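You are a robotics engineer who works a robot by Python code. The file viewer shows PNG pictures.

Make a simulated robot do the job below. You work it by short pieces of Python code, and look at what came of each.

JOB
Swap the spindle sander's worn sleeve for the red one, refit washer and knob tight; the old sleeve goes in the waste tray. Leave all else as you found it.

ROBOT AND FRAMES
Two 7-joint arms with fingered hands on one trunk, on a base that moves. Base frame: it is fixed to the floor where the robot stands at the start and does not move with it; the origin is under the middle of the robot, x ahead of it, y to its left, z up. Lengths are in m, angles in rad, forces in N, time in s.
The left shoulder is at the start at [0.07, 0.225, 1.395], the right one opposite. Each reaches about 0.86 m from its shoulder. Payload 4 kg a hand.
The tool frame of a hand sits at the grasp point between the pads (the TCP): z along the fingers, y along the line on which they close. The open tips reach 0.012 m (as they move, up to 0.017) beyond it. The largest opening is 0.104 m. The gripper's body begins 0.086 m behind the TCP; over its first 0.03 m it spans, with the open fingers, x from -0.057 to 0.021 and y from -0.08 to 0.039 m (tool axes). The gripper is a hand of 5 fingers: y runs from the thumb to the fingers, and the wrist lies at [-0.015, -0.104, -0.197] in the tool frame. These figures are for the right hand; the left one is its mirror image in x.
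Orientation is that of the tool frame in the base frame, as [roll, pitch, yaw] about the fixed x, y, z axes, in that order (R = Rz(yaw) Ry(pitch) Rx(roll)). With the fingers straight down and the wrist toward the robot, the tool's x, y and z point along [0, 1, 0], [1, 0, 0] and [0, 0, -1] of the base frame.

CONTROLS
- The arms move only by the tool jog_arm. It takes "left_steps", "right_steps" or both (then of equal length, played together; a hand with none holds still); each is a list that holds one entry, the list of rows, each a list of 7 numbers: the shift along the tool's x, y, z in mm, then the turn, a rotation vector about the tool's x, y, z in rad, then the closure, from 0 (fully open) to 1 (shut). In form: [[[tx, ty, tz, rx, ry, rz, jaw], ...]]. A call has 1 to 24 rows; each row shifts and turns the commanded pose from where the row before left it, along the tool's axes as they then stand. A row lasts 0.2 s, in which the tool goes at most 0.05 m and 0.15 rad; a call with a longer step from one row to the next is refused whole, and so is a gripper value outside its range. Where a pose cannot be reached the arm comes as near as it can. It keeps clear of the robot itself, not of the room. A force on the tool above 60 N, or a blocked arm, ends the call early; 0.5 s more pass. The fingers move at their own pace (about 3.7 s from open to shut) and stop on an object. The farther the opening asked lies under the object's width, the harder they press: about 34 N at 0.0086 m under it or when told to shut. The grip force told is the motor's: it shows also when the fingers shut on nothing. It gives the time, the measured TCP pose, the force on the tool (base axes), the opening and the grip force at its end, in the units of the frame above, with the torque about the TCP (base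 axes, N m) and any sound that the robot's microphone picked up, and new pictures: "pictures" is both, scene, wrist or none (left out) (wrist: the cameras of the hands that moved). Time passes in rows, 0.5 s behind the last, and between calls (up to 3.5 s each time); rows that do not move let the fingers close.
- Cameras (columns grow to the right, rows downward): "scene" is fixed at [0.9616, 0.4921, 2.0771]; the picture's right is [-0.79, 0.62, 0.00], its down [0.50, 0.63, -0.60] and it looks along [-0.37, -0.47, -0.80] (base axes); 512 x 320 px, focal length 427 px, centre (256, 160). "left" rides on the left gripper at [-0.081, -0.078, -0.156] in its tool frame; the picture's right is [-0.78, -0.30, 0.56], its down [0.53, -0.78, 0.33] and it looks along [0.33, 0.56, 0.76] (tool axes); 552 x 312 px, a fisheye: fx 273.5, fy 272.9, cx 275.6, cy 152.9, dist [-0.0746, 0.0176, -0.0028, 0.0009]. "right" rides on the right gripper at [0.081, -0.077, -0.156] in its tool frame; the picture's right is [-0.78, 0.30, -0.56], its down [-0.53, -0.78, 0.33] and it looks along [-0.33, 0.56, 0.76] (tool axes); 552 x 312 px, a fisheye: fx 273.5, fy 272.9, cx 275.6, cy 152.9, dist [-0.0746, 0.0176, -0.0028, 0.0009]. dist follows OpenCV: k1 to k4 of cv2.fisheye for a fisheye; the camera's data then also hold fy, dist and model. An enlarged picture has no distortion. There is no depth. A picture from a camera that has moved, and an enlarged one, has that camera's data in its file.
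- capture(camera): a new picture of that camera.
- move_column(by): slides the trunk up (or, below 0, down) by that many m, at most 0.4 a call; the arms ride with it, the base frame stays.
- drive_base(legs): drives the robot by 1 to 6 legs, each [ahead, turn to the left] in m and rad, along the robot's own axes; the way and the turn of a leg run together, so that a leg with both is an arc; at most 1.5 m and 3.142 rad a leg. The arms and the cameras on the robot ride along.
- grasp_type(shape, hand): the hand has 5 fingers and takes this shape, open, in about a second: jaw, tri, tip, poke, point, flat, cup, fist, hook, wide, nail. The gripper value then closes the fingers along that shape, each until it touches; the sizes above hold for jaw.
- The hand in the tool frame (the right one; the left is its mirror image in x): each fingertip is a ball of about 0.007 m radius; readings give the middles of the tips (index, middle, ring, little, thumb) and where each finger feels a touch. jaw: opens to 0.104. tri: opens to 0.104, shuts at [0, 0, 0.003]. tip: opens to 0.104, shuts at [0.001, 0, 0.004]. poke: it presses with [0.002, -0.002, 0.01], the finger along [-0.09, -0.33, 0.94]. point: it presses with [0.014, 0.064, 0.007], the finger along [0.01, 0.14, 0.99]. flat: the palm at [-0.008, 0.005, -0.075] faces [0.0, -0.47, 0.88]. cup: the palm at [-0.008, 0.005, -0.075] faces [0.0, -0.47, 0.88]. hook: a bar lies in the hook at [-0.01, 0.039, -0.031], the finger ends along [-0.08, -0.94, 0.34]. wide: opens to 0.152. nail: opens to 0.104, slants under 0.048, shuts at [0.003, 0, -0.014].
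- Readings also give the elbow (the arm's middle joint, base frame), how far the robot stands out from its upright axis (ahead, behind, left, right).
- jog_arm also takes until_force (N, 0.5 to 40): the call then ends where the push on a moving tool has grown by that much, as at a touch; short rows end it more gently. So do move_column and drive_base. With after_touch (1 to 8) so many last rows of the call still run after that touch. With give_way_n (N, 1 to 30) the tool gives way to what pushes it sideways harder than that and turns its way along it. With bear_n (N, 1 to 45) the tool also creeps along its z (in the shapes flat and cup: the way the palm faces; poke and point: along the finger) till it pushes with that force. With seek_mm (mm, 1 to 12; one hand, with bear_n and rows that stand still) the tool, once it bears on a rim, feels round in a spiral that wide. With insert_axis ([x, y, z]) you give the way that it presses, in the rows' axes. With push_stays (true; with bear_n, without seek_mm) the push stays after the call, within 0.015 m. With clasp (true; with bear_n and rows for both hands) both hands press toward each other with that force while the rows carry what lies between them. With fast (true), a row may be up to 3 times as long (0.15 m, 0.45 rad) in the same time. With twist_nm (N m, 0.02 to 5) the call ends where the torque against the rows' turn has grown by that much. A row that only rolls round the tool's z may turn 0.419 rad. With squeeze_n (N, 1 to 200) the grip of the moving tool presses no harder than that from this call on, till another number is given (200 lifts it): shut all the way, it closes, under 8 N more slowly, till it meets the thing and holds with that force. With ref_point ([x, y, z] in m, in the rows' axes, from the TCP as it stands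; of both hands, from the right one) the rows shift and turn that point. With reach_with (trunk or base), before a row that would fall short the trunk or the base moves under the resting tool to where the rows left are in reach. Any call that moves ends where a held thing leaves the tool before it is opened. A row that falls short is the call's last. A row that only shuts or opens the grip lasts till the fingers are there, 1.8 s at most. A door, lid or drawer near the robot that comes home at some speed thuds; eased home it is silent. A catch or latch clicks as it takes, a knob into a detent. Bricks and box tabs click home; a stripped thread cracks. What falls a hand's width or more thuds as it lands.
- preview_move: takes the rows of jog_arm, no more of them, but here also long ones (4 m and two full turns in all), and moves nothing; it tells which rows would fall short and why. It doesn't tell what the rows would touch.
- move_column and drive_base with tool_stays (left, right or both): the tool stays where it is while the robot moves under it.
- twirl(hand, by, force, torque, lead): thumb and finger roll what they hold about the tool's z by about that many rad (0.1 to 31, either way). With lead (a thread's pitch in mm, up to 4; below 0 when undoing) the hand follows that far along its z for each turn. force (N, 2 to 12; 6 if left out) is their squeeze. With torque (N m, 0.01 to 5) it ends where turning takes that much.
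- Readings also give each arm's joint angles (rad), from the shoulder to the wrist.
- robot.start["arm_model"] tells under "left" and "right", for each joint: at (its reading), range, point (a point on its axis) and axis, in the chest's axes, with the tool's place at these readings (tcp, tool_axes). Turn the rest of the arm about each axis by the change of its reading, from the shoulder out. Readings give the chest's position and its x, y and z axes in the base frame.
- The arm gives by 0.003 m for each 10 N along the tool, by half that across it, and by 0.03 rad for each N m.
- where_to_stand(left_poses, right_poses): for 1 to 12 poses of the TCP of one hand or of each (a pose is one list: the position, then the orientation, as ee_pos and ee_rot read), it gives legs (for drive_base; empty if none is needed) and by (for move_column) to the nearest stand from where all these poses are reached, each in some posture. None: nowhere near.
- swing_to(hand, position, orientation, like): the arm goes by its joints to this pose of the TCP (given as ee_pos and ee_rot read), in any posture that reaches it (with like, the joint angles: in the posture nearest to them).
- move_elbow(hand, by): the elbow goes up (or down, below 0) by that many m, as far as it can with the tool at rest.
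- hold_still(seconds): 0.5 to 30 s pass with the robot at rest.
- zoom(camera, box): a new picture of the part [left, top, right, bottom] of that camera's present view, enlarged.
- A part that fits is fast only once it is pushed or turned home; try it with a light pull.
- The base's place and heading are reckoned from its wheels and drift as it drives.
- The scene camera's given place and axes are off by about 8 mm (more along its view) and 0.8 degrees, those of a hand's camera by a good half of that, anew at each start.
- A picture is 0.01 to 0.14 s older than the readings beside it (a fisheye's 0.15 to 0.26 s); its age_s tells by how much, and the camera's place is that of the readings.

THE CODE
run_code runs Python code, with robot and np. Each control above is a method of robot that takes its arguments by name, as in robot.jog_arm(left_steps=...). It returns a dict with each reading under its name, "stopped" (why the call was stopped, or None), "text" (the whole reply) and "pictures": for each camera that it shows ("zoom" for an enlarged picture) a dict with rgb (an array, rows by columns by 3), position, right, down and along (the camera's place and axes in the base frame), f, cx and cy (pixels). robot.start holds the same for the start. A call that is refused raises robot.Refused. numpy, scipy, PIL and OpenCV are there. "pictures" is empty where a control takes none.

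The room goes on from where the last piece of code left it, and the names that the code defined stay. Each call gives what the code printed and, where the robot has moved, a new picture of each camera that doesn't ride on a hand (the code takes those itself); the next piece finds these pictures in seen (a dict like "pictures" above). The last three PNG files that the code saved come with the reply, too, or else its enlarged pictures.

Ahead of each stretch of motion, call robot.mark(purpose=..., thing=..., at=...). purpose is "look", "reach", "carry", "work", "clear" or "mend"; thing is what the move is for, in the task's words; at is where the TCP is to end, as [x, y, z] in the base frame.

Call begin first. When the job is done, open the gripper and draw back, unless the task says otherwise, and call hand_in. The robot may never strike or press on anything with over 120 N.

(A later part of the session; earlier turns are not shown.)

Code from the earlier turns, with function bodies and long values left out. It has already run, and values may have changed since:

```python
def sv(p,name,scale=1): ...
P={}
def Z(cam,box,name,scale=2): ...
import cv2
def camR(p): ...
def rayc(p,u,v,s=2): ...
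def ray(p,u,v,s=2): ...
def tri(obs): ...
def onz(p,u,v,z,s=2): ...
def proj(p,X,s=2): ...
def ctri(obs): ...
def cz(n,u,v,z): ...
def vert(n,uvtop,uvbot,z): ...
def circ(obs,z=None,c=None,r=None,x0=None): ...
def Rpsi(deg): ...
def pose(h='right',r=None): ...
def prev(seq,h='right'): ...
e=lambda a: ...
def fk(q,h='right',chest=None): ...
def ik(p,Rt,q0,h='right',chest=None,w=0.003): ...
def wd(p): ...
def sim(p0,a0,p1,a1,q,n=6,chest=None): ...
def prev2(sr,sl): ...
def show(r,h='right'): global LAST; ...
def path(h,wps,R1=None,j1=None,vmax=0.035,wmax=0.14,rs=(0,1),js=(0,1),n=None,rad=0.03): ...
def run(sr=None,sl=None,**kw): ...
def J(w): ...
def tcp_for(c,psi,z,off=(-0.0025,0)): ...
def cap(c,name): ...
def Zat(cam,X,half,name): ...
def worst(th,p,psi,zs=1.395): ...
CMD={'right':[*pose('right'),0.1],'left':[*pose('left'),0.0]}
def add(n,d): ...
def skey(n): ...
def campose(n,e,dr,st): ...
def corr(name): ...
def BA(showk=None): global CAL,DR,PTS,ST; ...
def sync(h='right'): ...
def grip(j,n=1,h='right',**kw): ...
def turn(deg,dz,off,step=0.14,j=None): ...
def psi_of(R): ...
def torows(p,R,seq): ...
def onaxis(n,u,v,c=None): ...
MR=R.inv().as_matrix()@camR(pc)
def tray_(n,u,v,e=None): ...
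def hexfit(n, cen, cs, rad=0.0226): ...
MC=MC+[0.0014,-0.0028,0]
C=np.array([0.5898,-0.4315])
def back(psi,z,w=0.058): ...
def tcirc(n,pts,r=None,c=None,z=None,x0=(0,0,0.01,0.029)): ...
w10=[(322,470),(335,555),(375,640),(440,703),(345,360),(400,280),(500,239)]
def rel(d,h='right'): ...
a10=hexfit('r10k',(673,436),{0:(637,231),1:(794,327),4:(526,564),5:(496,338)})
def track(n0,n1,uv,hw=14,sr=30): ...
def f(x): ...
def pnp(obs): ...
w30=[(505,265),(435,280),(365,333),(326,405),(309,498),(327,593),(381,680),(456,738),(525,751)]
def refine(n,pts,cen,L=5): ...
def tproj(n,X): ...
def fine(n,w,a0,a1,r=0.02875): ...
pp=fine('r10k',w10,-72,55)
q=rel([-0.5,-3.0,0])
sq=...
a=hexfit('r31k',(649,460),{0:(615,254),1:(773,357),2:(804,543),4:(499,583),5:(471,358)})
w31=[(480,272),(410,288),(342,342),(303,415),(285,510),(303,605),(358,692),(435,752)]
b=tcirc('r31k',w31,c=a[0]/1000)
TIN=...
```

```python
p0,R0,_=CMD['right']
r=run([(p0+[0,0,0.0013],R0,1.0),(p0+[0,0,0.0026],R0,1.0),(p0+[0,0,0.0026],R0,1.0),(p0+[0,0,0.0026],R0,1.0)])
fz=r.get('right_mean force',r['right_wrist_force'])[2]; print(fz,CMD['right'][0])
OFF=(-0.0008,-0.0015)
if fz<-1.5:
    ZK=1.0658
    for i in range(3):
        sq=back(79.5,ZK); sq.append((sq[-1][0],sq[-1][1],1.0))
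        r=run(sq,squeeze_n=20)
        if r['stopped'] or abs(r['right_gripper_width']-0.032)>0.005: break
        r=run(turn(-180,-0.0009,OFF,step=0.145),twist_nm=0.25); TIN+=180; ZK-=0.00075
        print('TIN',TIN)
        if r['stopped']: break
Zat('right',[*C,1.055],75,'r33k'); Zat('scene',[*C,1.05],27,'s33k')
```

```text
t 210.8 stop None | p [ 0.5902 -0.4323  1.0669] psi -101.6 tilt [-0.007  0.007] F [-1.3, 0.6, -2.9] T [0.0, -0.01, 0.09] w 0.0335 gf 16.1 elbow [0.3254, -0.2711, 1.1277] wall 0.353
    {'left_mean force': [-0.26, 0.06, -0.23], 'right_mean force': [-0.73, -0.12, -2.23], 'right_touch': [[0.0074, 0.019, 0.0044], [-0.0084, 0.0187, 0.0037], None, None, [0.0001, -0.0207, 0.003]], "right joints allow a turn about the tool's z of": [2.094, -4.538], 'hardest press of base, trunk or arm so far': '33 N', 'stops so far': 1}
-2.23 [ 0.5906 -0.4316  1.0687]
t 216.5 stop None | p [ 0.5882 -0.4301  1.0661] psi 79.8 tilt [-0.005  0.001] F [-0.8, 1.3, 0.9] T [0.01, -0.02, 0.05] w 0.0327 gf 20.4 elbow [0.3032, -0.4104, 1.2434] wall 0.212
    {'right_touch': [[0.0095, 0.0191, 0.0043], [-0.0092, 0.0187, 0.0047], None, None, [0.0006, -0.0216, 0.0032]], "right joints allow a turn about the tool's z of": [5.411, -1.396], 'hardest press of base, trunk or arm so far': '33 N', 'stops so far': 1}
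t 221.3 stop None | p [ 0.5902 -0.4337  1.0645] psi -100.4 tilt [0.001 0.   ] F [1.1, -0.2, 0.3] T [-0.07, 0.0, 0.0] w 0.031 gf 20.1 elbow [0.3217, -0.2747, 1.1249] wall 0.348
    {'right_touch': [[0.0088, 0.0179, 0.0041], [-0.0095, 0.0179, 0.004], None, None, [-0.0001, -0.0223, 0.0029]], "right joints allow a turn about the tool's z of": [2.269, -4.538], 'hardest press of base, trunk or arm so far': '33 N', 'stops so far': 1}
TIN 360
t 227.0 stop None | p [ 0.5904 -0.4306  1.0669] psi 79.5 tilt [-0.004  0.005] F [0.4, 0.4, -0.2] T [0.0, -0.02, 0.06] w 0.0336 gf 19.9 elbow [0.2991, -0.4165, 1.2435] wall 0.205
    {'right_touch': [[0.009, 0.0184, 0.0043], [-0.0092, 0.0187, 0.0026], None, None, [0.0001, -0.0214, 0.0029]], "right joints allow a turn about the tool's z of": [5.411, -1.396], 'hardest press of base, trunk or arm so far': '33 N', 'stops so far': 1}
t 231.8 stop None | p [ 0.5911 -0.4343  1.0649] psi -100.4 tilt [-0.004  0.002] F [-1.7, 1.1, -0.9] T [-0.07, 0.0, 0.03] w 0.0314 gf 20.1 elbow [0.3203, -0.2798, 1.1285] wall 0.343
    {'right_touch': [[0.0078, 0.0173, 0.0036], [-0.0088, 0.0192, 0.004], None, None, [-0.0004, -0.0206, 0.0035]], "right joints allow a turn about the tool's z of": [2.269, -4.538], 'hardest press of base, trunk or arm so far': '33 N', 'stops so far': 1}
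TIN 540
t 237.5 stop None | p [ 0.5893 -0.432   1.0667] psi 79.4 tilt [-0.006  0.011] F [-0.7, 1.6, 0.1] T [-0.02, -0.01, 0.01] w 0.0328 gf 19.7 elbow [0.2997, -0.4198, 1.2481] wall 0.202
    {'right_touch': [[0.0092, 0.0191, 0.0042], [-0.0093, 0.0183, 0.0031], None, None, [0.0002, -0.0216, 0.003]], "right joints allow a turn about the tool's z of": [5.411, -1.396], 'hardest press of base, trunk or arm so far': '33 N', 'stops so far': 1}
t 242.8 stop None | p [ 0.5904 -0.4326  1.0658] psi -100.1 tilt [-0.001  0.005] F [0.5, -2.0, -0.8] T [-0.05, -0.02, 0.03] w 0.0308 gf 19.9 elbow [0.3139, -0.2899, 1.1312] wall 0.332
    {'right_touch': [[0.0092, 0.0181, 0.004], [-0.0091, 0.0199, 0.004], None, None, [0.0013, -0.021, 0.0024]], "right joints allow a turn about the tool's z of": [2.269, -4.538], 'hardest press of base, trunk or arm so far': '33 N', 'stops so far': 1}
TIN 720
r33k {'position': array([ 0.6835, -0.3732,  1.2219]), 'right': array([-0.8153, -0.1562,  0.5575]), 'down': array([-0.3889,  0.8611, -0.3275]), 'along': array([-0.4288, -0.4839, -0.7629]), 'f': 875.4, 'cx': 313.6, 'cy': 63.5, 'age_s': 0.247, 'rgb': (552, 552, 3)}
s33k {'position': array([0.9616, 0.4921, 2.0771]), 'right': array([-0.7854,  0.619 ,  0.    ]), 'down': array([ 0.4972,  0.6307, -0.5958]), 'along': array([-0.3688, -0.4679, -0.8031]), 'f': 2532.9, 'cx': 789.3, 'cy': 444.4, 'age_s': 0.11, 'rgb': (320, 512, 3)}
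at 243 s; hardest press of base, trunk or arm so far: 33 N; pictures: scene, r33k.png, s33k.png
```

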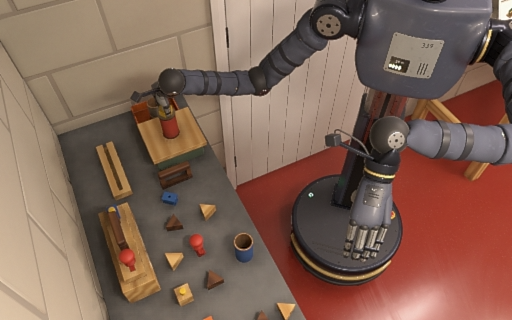

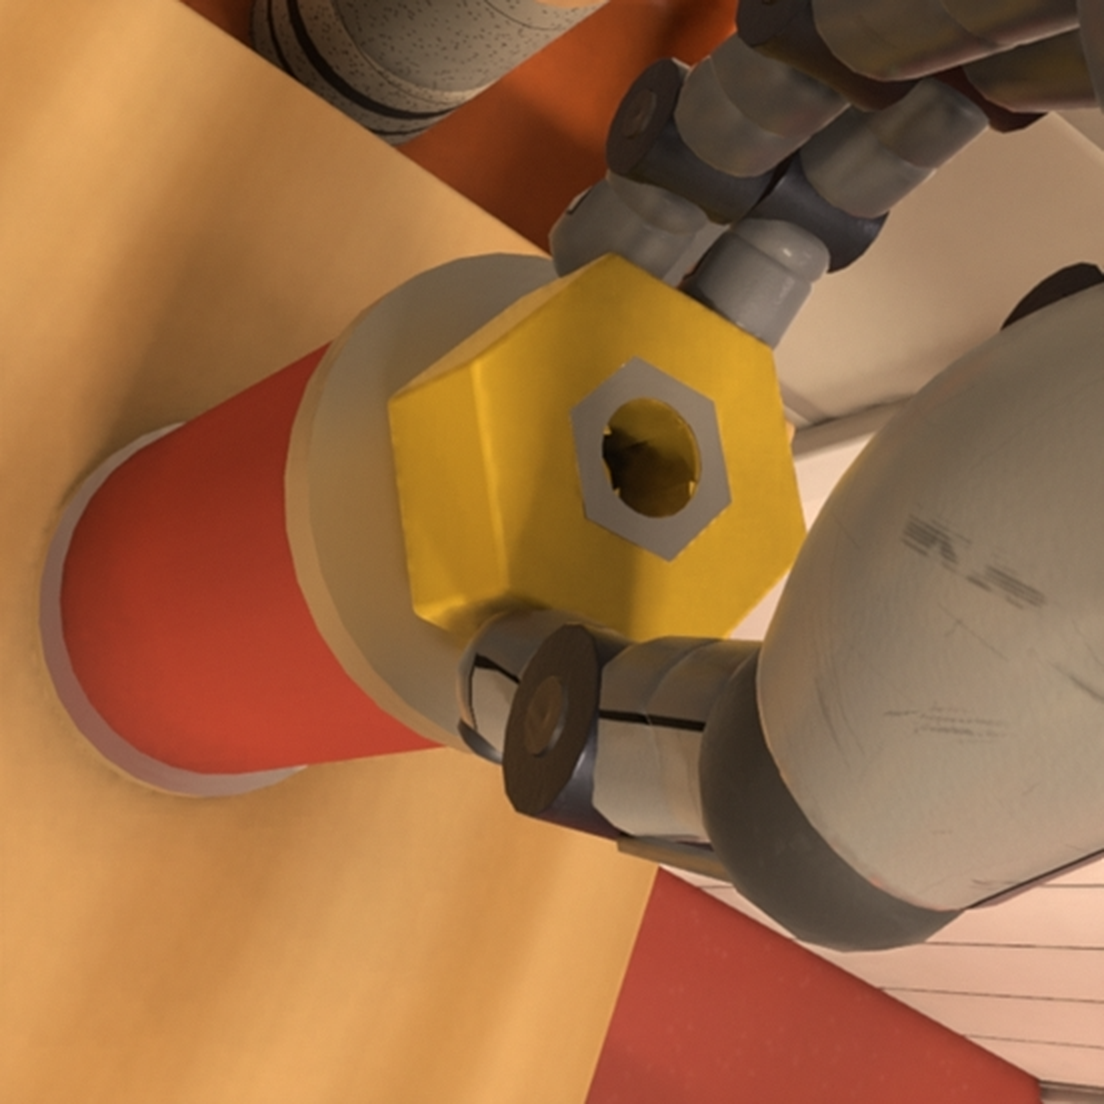

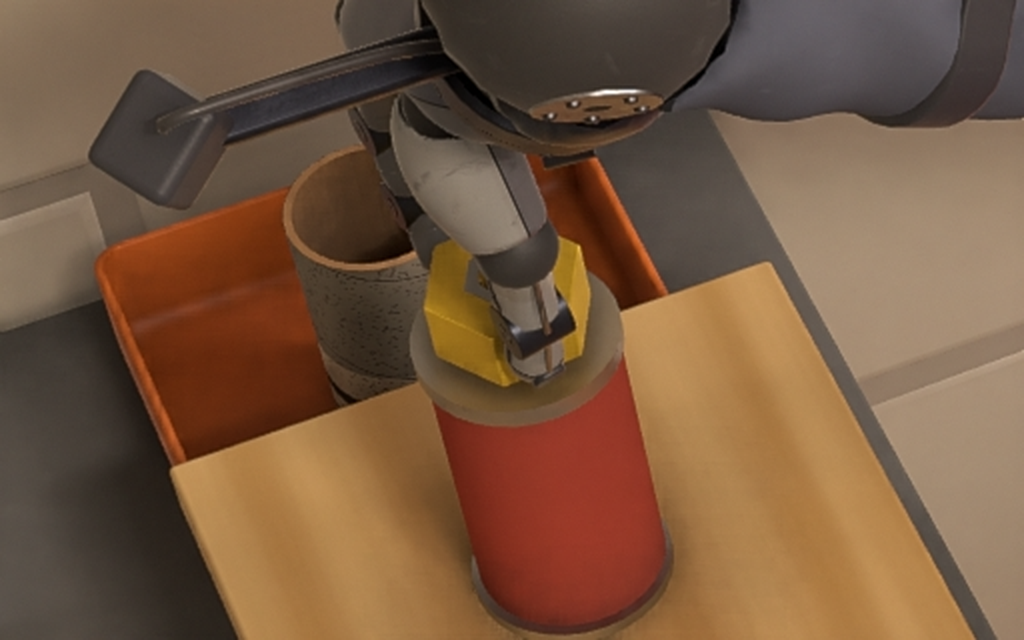

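```python
zb=0.0022
for i in range(5):
    want=1.0636-0.00075*(TIN-720)/180
    want=max(want,1.0608)
    sq=back(79.5,want-zb); sq.append((sq[-1][0],sq[-1][1],1.0))
    r=run(sq,squeeze_n=20 if TIN<1200 else 30)
    if r['stopped'] or abs(r['right_gripper_width']-0.031)>0.006: break
    zb+=0.6*(r['right_ee_pos'][2]-want)
    r=run(turn(-180,-0.0007,OFF,step=0.145 if TIN<1200 else 0.132),twist_nm=0.25); TIN+=180
    print('TIN',TIN)
    if r['stopped'] or r['right_ft_torque'][2]>0.15: break
Zat('right',[*C,1.055],75,'r34k'); Zat('scene',[*C,1.05],27,'s34k')
```

```text
t 248.5 stop None | p [ 0.5899 -0.4291  1.0645] psi 79.6 tilt [-0.005  0.009] F [-0.1, -2.2, -0.3] T [-0.06, -0.01, -0.01] w 0.0327 gf 20.3 elbow [0.3008, -0.4179, 1.2464] wall 0.204
    {'right_touch': [[0.0089, 0.0181, 0.0034], [-0.0079, 0.0186, 0.0039], None, None, [0.0005, -0.0228, 0.0029]], "right joints allow a turn about the tool's z of": [5.411, -1.396], 'hardest press of base, trunk or arm so far': '33 N', 'stops so far': 1}
t 253.4 stop None | p [ 0.5906 -0.434   1.0636] psi -100.5 tilt [-0.007  0.004] F [0.3, -1.5, -0.6] T [-0.09, 0.0, 0.02] w 0.031 gf 19.9 elbow [0.3153, -0.2927, 1.1286] wall 0.329
    {'right_touch': [[0.0094, 0.0176, 0.0036], [-0.0077, 0.0185, 0.0046], None, None, [0.0018, -0.0222, 0.0038]], "right joints allow a turn about the tool's z of": [2.269, -4.538], 'hardest press of base, trunk or arm so far': '33 N', 'stops so far': 1}
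TIN 900
t 259.1 stop None | p [ 0.5896 -0.4297  1.0641] psi 79.7 tilt [-0.008  0.005] F [-1.0, -0.5, 0.1] T [0.01, -0.02, 0.03] w 0.0315 gf 20.2 elbow [0.2991, -0.42, 1.2479] wall 0.201
    {'right_touch': [[0.008, 0.0186, 0.0038], [-0.0094, 0.0178, 0.0044], None, None, [-0.0002, -0.0214, 0.0034]], "right joints allow a turn about the tool's z of": [5.411, -1.396], 'hardest press of base, trunk or arm so far': '33 N', 'stops so far': 1}
t 264.0 stop None | p [ 0.5916 -0.4346  1.0644] psi -100.7 tilt [-0.001 -0.001] F [1.8, -3.8, -0.5] T [-0.11, 0.01, 0.03] w 0.0303 gf 20.1 elbow [0.317, -0.2863, 1.131] wall 0.336
    {'right_touch': [[0.0081, 0.0176, 0.0041], [-0.0085, 0.0179, 0.0043], None, None, [-0.0006, -0.0224, 0.0027]], "right joints allow a turn about the tool's z of": [2.269, -4.538], 'hardest press of base, trunk or arm so far': '33 N', 'stops so far': 1}
TIN 1080
t 270.7 stop None | p [ 0.5901 -0.4296  1.0637] psi 79.7 tilt [-0.005  0.007] F [0.7, -0.8, 1.0] T [-0.01, 0.02, -0.05] w 0.0336 gf 19.8 elbow [0.2978, -0.4186, 1.2498] wall 0.203
    {'right_touch': [[0.0094, 0.0186, 0.0028], [-0.0095, 0.0179, 0.0044], None, None, [0.0006, -0.0224, 0.0034]], "right joints allow a turn about the tool's z of": [5.411, -1.396], 'hardest press of base, trunk or arm so far': '33 N', 'stops so far': 1}
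t 275.4 stop None | p [ 0.5905 -0.4333  1.0646] psi -100.1 tilt [0.005 0.004] F [-2.9, -5.0, -0.7] T [-0.15, 0.01, 0.0] w 0.0315 gf 20.2 elbow [0.3135, -0.2951, 1.1331] wall 0.327
    {'right_touch': [[0.0084, 0.0183, 0.0039], [-0.008, 0.0181, 0.0042], None, None, [0.0011, -0.0216, 0.0027]], "right joints allow a turn about the tool's z of": [2.269, -4.538], 'hardest press of base, trunk or arm so far': '33 N', 'stops so far': 1}
TIN 1260
t 282.2 stop None | p [ 0.5885 -0.4289  1.0625] psi 79.8 tilt [-0.004  0.007] F [-0.5, -0.2, -0.7] T [-0.03, 0.02, -0.03] w 0.0296 gf 29.6 elbow [0.2997, -0.4205, 1.2507] wall 0.201
    {'right_touch': [[0.0093, 0.018, 0.0041], [-0.0092, 0.0177, 0.0032], None, None, [-0.0001, -0.0228, 0.0029]], "right joints allow a turn about the tool's z of": [5.411, -1.396], 'hardest press of base, trunk or arm so far': '33 N', 'stops so far': 1}
t 287.5 stop None | p [ 0.5902 -0.4328  1.0614] psi -100.5 tilt [ 0.003 -0.002] F [2.2, -5.5, 0.2] T [-0.09, 0.0, 0.06] w 0.029 gf 29.8 elbow [0.3142, -0.2923, 1.1307] wall 0.329
    {'right_touch': [[0.0081, 0.019, 0.0038], [-0.0086, 0.0182, 0.0042], None, None, [0.0016, -0.0226, 0.0038]], "right joints allow a turn about the tool's z of": [2.269, -4.538], 'hardest press of base, trunk or arm so far': '33 N', 'stops so far': 1}
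TIN 1440
t 294.8 stop None | p [ 0.5902 -0.4282  1.0627] psi 79.7 tilt [-0.005  0.005] F [-1.4, -1.8, 0.3] T [-0.02, 0.03, 0.04] w 0.029 gf 30.7 elbow [0.2988, -0.4199, 1.2532] wall 0.201
    {'right_touch': [[0.008, 0.018, 0.004], [-0.0102, 0.0175, 0.0042], None, None, [0.0, -0.0227, 0.0029]], "right joints allow a turn about the tool's z of": [5.411, -1.396], 'hardest press of base, trunk or arm so far': '33 N', 'stops so far': 1}
t 297.2 stop stopped in row 8 (right hand): the torque grew by the amount asked; the commanded pose is now the measured one | p [ 0.5912 -0.4277  1.062 ] psi 24.8 tilt [-0.001  0.015] F [-0.3, -0.3, -0.1] T [-0.01, 0.06, 0.31] w 0.0273 gf 30.3 elbow [0.2117, -0.4026, 1.1916] wall 0.200
    {'right_touch': [[0.0077, 0.0162, 0.0047], [-0.0102, 0.0173, 0.0034], None, None, [-0.0032, -0.0232, 0.0029]], "right joints allow a turn about the tool's z of": [2.094, -2.443], 'hardest press of base, trunk or arm so far': '33 N', 'stops so far': 1, 'stopped in row 8 (right hand)': 'the torque grew by the amount asked; the commanded pose is now the measured one'}
TIN 1620
r34k {'position': array([ 0.4864, -0.3883,  1.2193]), 'right': array([ 0.5953, -0.5874,  0.5483]), 'down': array([-0.4804, -0.8071, -0.3431]), 'along': array([ 0.644 , -0.0591, -0.7627]), 'f': 875.4, 'cx': 289.9, 'cy': 61.1, 'age_s': 0.217, 'rgb': (552, 552, 3)}
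s34k {'position': array([0.9616, 0.4921, 2.0771]), 'right': array([-0.7854,  0.619 ,  0.    ]), 'down': array([ 0.4972,  0.6307, -0.5958]), 'along': array([-0.3688, -0.4679, -0.8031]), 'f': 2532.9, 'cx': 789.3, 'cy': 444.4, 'age_s': 0.081, 'rgb': (320, 512, 3)}
at 297 s; hardest press of base, trunk or arm so far: 33 N; pictures: scene, r34k.png, s34k.png
```

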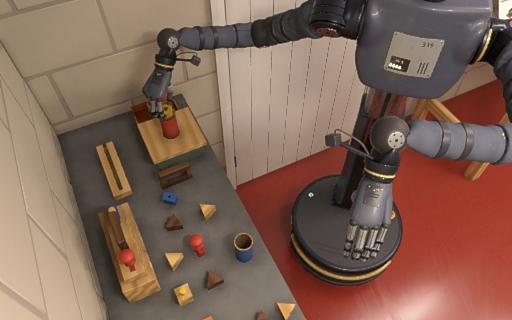

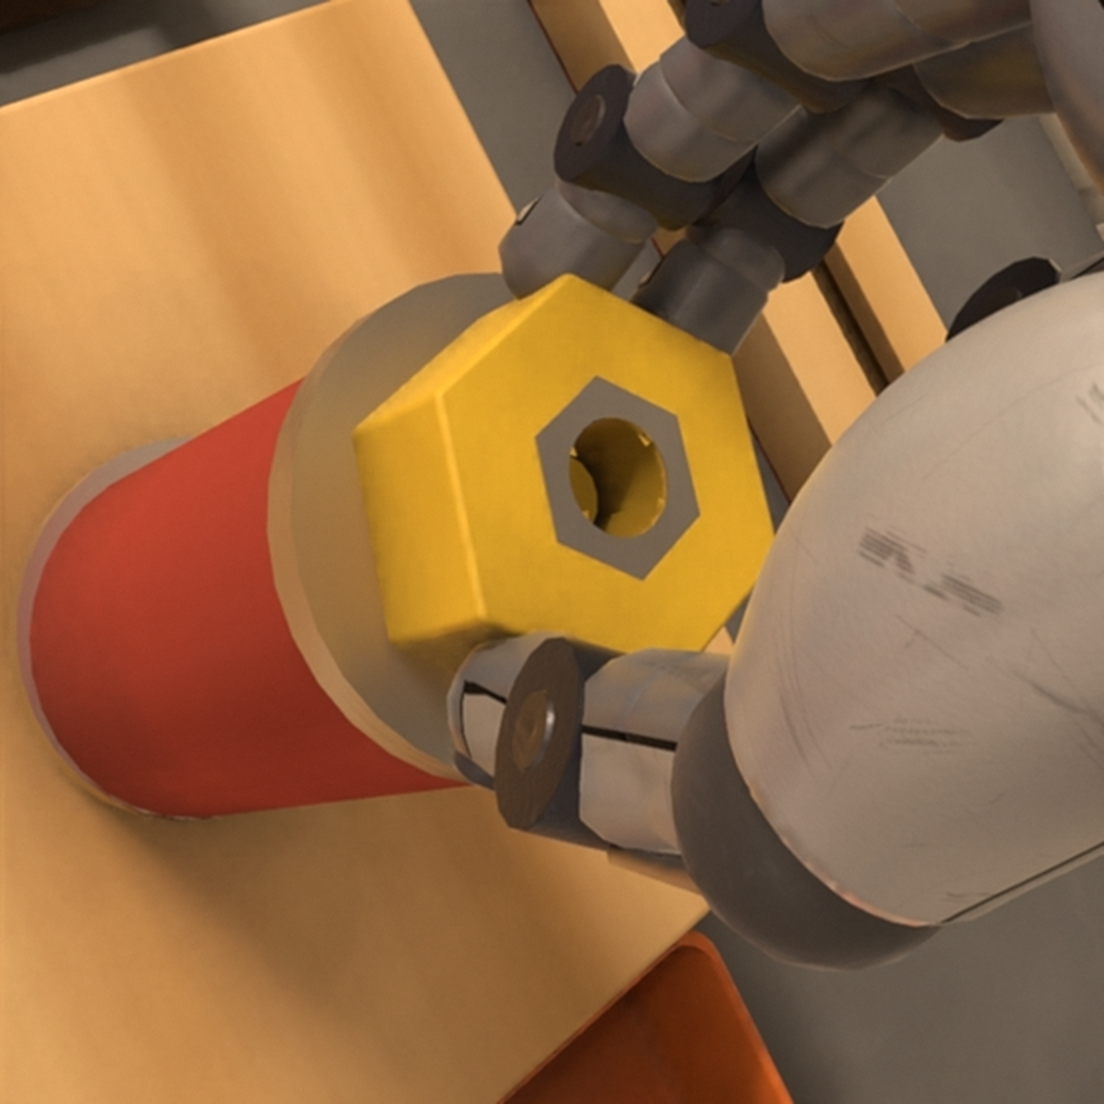

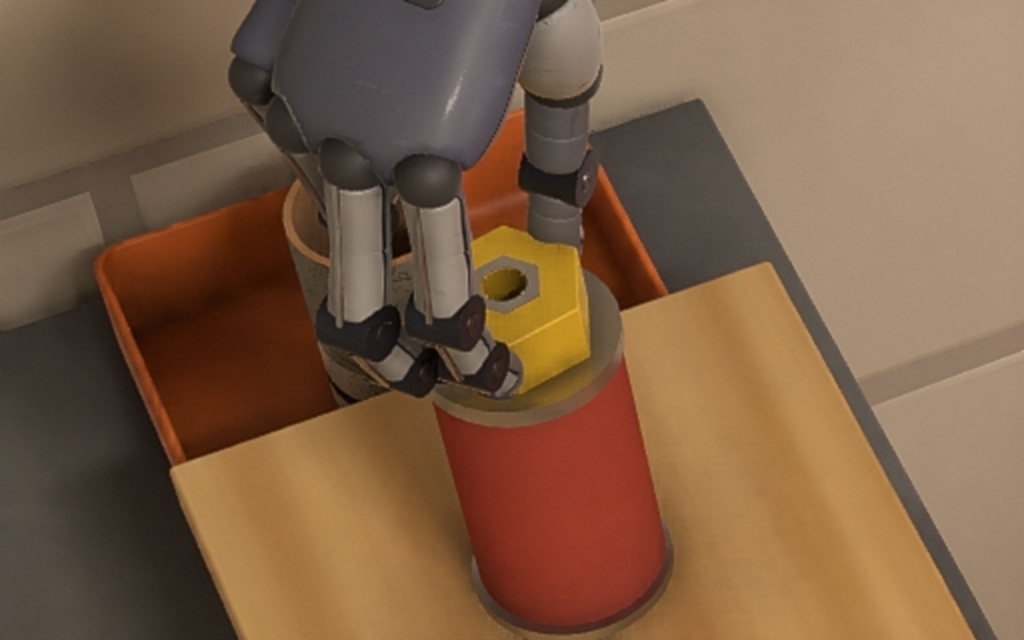

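```python
a=hexfit('r34k',(618,478),{0:(567,274),1:(730,354),2:(776,537),4:(483,620),5:(438,392)}); print(a,'knob flat at',24.8-a[1])
sq=turn(-14,0,(-0.0015,-0.003),step=0.025); sq+=[sq[-1]]*2
r=run(sq,twist_nm=0.35,squeeze_n=40); print(r['right_fingertips'])
Zat('right',[*C,1.055],75,'r35k'); Zat('scene',[*C,1.05],27,'s35k')
```

```text
(array([-3.9668, -2.6298, -3.2808]), np.float64(-7.2), np.float64(0.99)) knob flat at 32.0
t 300.8 stop None | p [ 0.5921 -0.4338  1.0631] psi 10.6 tilt [0.003 0.012] F [1.8, -9.7, 2.5] T [-0.04, -0.05, -0.1] w 0.0253 gf 34.5 elbow [0.2007, -0.3965, 1.1823] wall 0.204
    {'left_mean force': [0.05, -0.05, -0.17], 'right_mean force': [2.3, -12.98, 2.6], 'right_touch': [[0.0089, 0.0178, 0.0043], [-0.0081, 0.0161, 0.0059], None, None, [0.0004, -0.0207, 0.0022]], "right joints allow a turn about the tool's z of": [4.189, -2.618], 'hardest press of base, trunk or arm so far': '33 N', 'stops so far': 1}
[[0.0101, 0.0218, 0.0041], [-0.0117, 0.0178, 0.0033], [-0.0242, -0.0043, -0.0641], [-0.0368, -0.0059, -0.0709], [-0.001, -0.0266, 0.0021]]
r35k {'position': array([ 0.5002, -0.3704,  1.218 ]), 'right': array([ 0.43  , -0.7154,  0.5508]), 'down': array([-0.6654, -0.6634, -0.3423]), 'along': array([ 0.6103, -0.2192, -0.7613]), 'f': 883.3, 'cx': 313.7, 'cy': 81.7, 'age_s': 0.225, 'rgb': (552, 552, 3)}
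s35k {'position': array([0.9616, 0.4921, 2.0771]), 'right': array([-0.7854,  0.619 ,  0.    ]), 'down': array([ 0.4972,  0.6307, -0.5958]), 'along': array([-0.3688, -0.4679, -0.8031]), 'f': 2532.9, 'cx': 789.3, 'cy': 444.4, 'age_s': 0.121, 'rgb': (320, 512, 3)}
at 301 s; hardest press of base, trunk or arm so far: 33 N; pictures: scene, r35k.png, s35k.png
```

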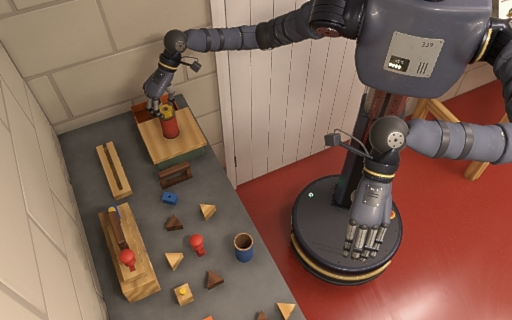

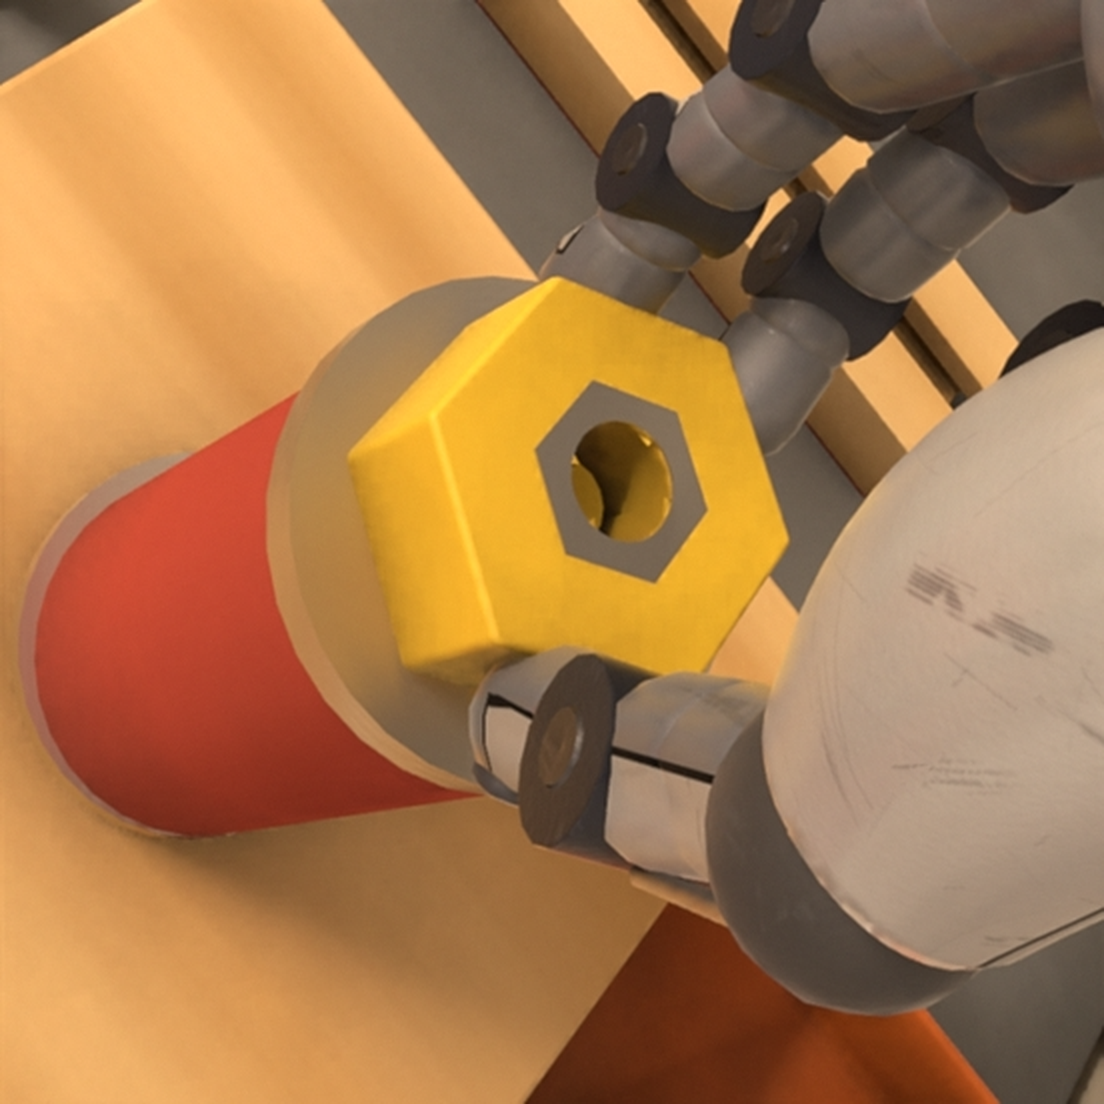

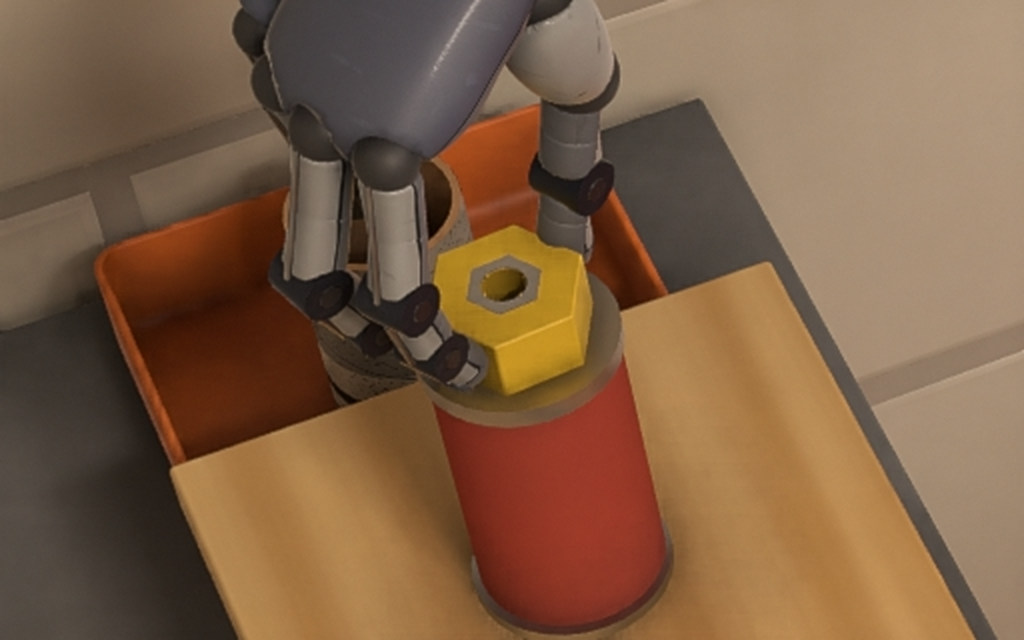

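```python
a=hexfit('r35k',(622,482),{0:(553,277),1:(727,345),2:(789,544),4:(497,641),5:(430,413)}); print(a,'knob flat at',10.6-a[1])
FL=10.6-a[1]
robot.mark(purpose='mend',thing='knob',at=[0.590,-0.4315,1.061])
r=grip(J(0.060),1); sync()
OT=(0.0,-0.0015)
r=run(path('right',[tcp_for(C,FL+9,1.084,OT)],Rpsi(FL+9),J(0.07),vmax=0.008,rs=(0.15,1)))
r=show(robot.grasp_type(shape='tip',hand='right')); print(r['right_fingertips']); CMD['right'][2]=0.0
Zat('right',[*C,1.06],80,'r36k'); Zat('scene',[*C,1.05],27,'s36k')
```

```text
(array([ 3.1295, -2.2138, -4.5402]), np.float64(-11.9), np.float64(0.51)) knob flat at 22.5
t 303.7 stop None | p [ 0.592  -0.4363  1.0601] psi 9.8 tilt [0.005 0.009] F [-0.2, -0.8, 1.0] T [0.0, 0.05, 0.02] w 0.0586 gf 0.1 elbow [0.196, -0.3964, 1.1839] wall 0.203
    {'left_mean force': [-0.1, 0.03, -0.07], 'right_mean force': [0.1, -0.24, 0.49], "right joints allow a turn about the tool's z of": [1.92, -2.618], 'hardest press of base, trunk or arm so far': '33 N', 'stops so far': 1}
t 305.2 stop None | p [ 0.5922 -0.424   1.0863] psi 32.3 tilt [-0.004  0.003] F [-0.1, -0.4, -0.9] T [0.01, -0.01, -0.01] w 0.0668 gf 0.0 elbow [0.2183, -0.4106, 1.2045] wall 0.194
    {"right joints allow a turn about the tool's z of": [2.094, -2.443], 'hardest press of base, trunk or arm so far': '33 N', 'stops so far': 1}
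t 306.1 stop None | p [ 0.5917 -0.4237  1.0865] psi 32.3 tilt [-0.005  0.004] F [-0.9, -0.8, -0.9] T [-0.02, 0.01, 0.01] w 0.0964 gf 0.1 elbow [0.2183, -0.4106, 1.2045] wall 0.194
    {'hardest press of base, trunk or arm so far': '33 N', 'stops so far': 1}
[[-0.0002, 0.0573, 0.0023], [-0.0095, -0.0028, -0.0445], [-0.0253, -0.0075, -0.0566], [-0.0356, -0.0081, -0.0619], [0.0006, -0.0591, 0.0026]]
r36k {'position': array([ 0.4815, -0.3962,  1.2417]), 'right': array([ 0.6671, -0.5011,  0.5511]), 'down': array([-0.3734, -0.8652, -0.3347]), 'along': array([ 0.6447,  0.0175, -0.7643]), 'f': 793.2, 'cx': 319.4, 'cy': 45.2, 'age_s': 0.237, 'rgb': (552, 552, 3)}
s36k {'position': array([0.9616, 0.4921, 2.0771]), 'right': array([-0.7854,  0.619 ,  0.    ]), 'down': array([ 0.4972,  0.6307, -0.5958]), 'along': array([-0.3688, -0.4679, -0.8031]), 'f': 2532.9, 'cx': 789.3, 'cy': 444.4, 'age_s': 0.067, 'rgb': (320, 512, 3)}
at 306 s; hardest press of base, trunk or arm so far: 33 N; pictures: scene, r36k.png, s36k.png
```

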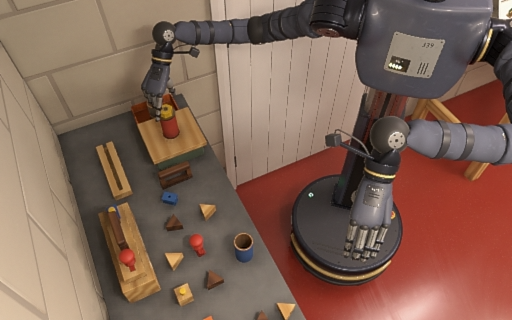

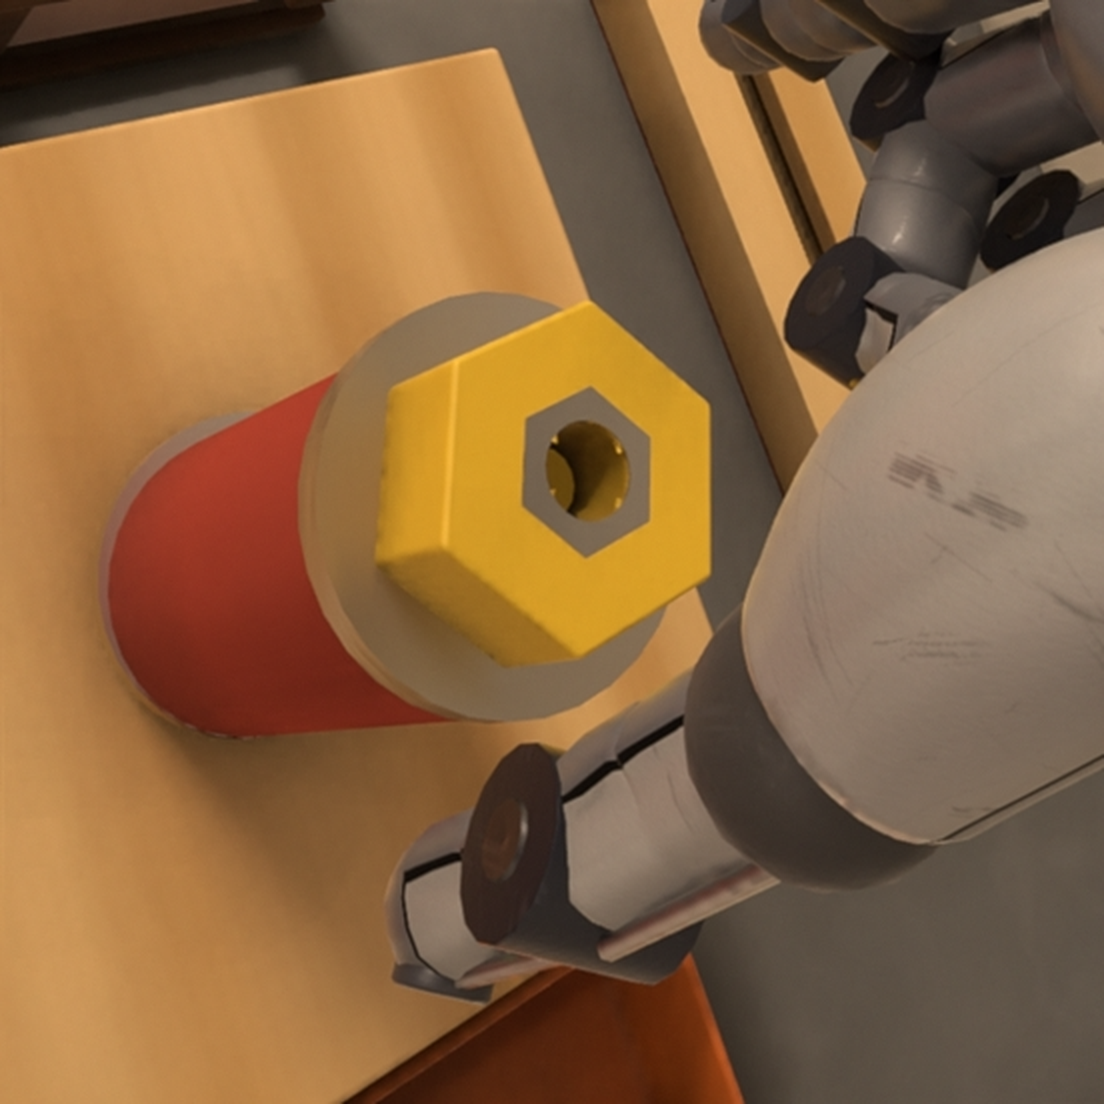

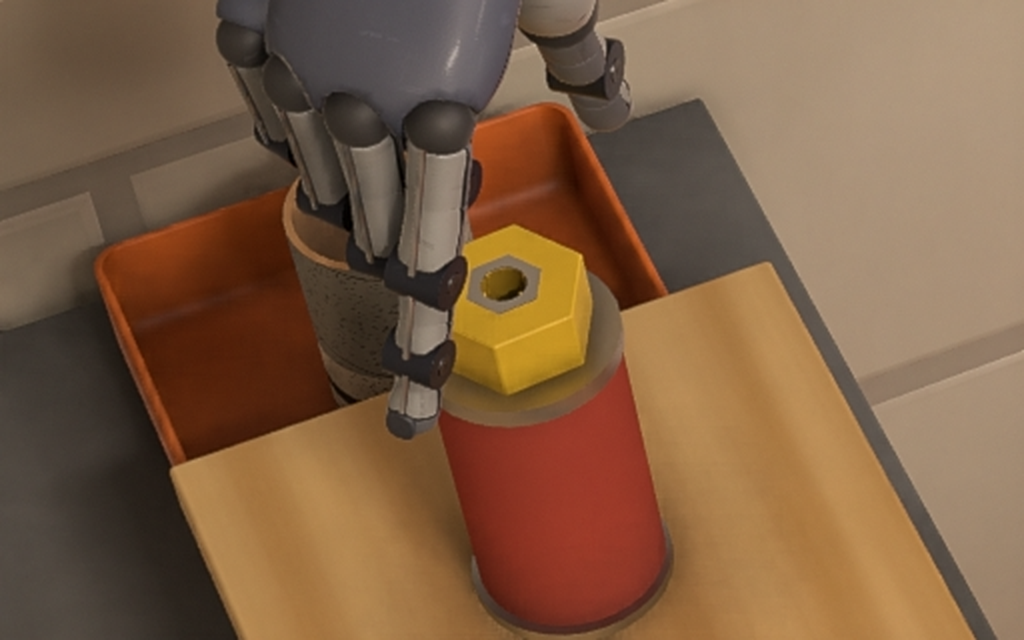

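```python
a=hexfit('r36k',(588,471),{0:(591,301),1:(710,404),2:(711,578),3:(579,656),4:(444,546),5:(455,362)}); print(a,'flat',32.3-a[1])
p,R=pose(); print(R.inv().apply(np.array([*C,1.0665])-p))
d=a[0]-np.array([0.3,-2.0,-5.5]); d[2]=1000*(p[2]-1.0612); print(d)
robot.mark(purpose='reach',thing='knob',at=[0.591,-0.431,1.061])
r=run(path('right',[rel([d[0],d[1],12]),rel(d)],None,J(0.056),n=8))
r=grip(1.0,1,squeeze_n=40); print(r['right_fingertips'])
Zat('right',[*C,1.055],75,'r37k')
```

```text
(array([-7.032 , -5.3635, 18.5151]), np.float64(10.1), np.float64(0.36)) flat 22.199999999999996
[-0.0057 -0.0057  0.02  ]
[-7.332  -3.3635 25.3   ]
t 308.4 stop None | p [ 0.5914 -0.43    1.0589] psi 32.3 tilt [-0.005  0.004] F [-0.2, 0.2, -0.2] T [-0.02, -0.01, 0.03] w 0.0597 gf 2.5 elbow [0.2218, -0.407, 1.2011] wall 0.198
    {"right joints allow a turn about the tool's z of": [2.269, -2.269], 'hardest press of base, trunk or arm so far': '33 N', 'stops so far': 1}
t 309.9 stop None | p [ 0.5907 -0.4313  1.0591] psi 32.3 tilt [-0.005  0.004] F [-1.0, -0.7, 0.2] T [0.0, 0.0, -0.01] w 0.0308 gf 34.0 elbow [0.2218, -0.407, 1.2011] wall 0.198
    {'left_mean force': [-0.02, 0.2, -0.07], 'right_mean force': [-0.41, -0.34, -0.01], 'right_touch': [[0.0004, 0.02, 0.0053], None, None, None, [-0.0003, -0.0213, 0.0029]], "right joints allow a turn about the tool's z of": [2.269, -2.269], 'hardest press of base, trunk or arm so far': '33 N', 'stops so far': 1}
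[[-0.0015, 0.0224, 0.0038], [-0.0086, -0.0033, -0.0529], [-0.0248, -0.0071, -0.0608], [-0.0356, -0.0071, -0.0662], [0.0007, -0.0248, 0.003]]
r37k {'position': array([ 0.482 , -0.4049,  1.2176]), 'right': array([ 0.6671, -0.5025,  0.55  ]), 'down': array([-0.3753, -0.8644, -0.3345]), 'along': array([ 0.6435,  0.0168, -0.7652]), 'f': 884.0, 'cx': 294.1, 'cy': 82.6, 'age_s': 0.234, 'rgb': (552, 552, 3)}
at 310 s; hardest press of base, trunk or arm so far: 33 N; pictures: scene, r37k.png
```

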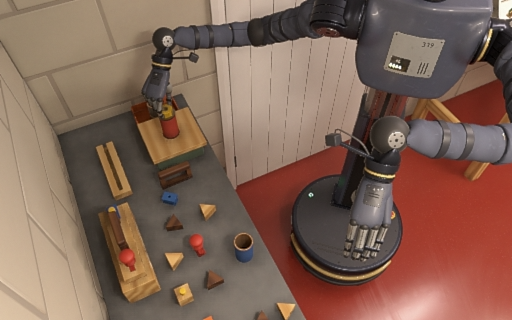

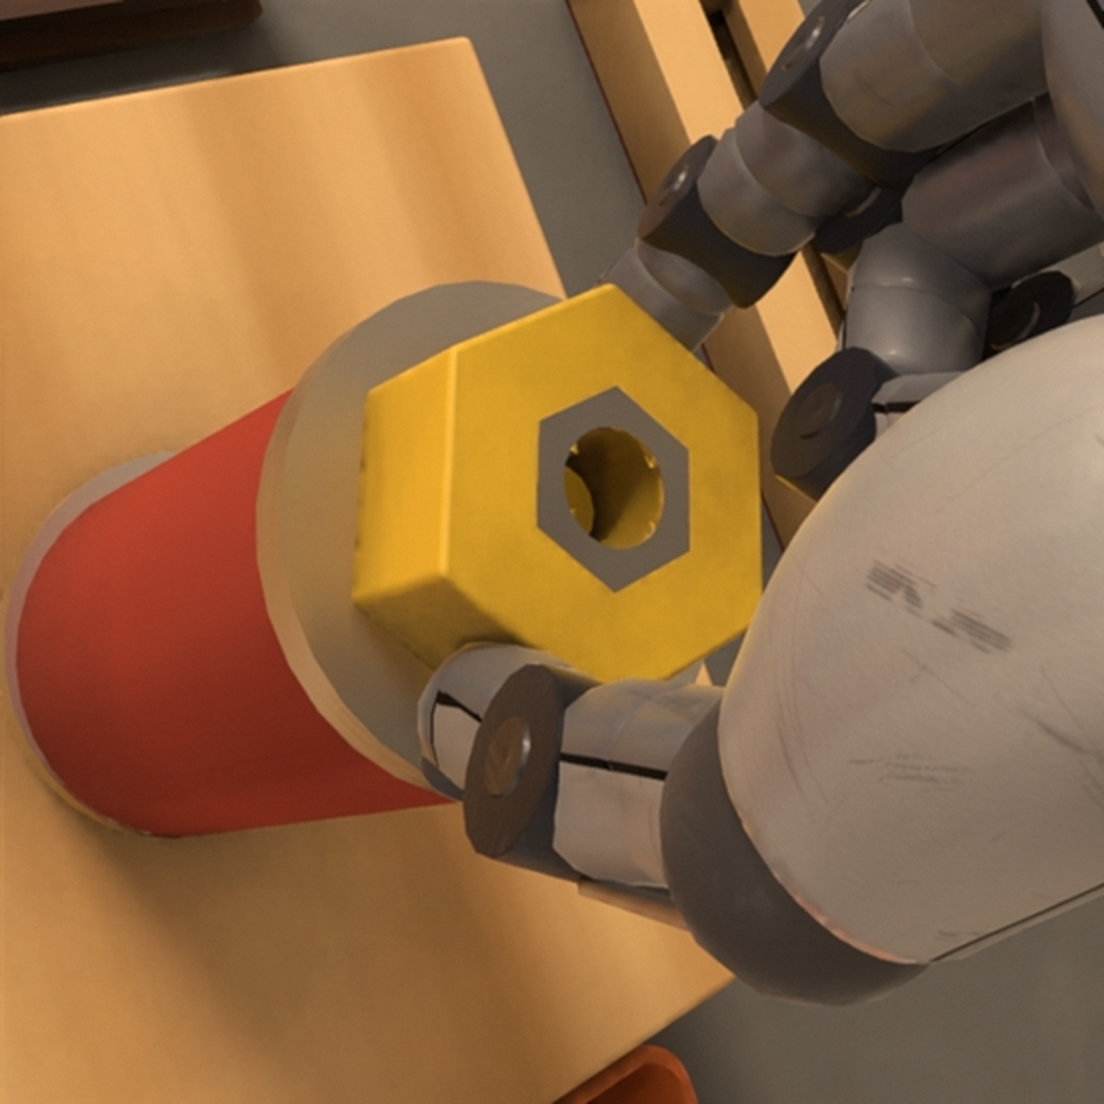

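```python
robot.mark(purpose='work',thing='knob',at=[0.591,-0.431,1.059])
sq=turn(-28,0,(-0.0003,-0.0008),step=0.035); sq+=[sq[-1]]*2
r=run(sq,twist_nm=0.6); print(r['right_fingertips'])
Zat('right',[*C,1.055],75,'r38k'); Zat('scene',[*C,1.05],27,'s38k')
```

```text
t 313.7 stop stopped in row 13 (right hand): the torque grew by the amount asked; the commanded pose is now the measured one | p [ 0.5911 -0.4313  1.059 ] psi 10.9 tilt [-0.002  0.009] F [-0.8, -1.6, 0.1] T [0.03, 0.0, 0.57] w 0.0287 gf 34.4 elbow [0.196, -0.3932, 1.1839] wall 0.206
    {'right_touch': [[0.0007, 0.0185, 0.0032], None, None, None, [-0.0044, -0.0209, 0.0019]], "right joints allow a turn about the tool's z of": [4.189, -2.618], 'hardest press of base, trunk or arm so far': '33 N', 'stops so far': 1, 'stopped in row 13 (right hand)': 'the torque grew by the amount asked; the commanded pose is now the measured one'}
[[0.0014, 0.0227, 0.0032], [-0.0085, -0.0026, -0.0588], [-0.0251, -0.0041, -0.0657], [-0.037, -0.0058, -0.0701], [-0.0055, -0.0253, 0.0026]]
r38k {'position': array([ 0.4997, -0.3682,  1.2167]), 'right': array([ 0.4379, -0.7119,  0.549 ]), 'down': array([-0.6625, -0.6683, -0.3381]), 'along': array([ 0.6077, -0.2157, -0.7644]), 'f': 882.5, 'cx': 294.1, 'cy': 79.1, 'age_s': 0.235, 'rgb': (552, 552, 3)}
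s38k {'position': array([0.9616, 0.4921, 2.0771]), 'right': array([-0.7854,  0.619 ,  0.    ]), 'down': array([ 0.4972,  0.6307, -0.5958]), 'along': array([-0.3688, -0.4679, -0.8031]), 'f': 2532.9, 'cx': 789.3, 'cy': 444.4, 'age_s': 0.065, 'rgb': (320, 512, 3)}
at 314 s; hardest press of base, trunk or arm so far: 33 N; pictures: scene, r38k.png, s38k.png
```

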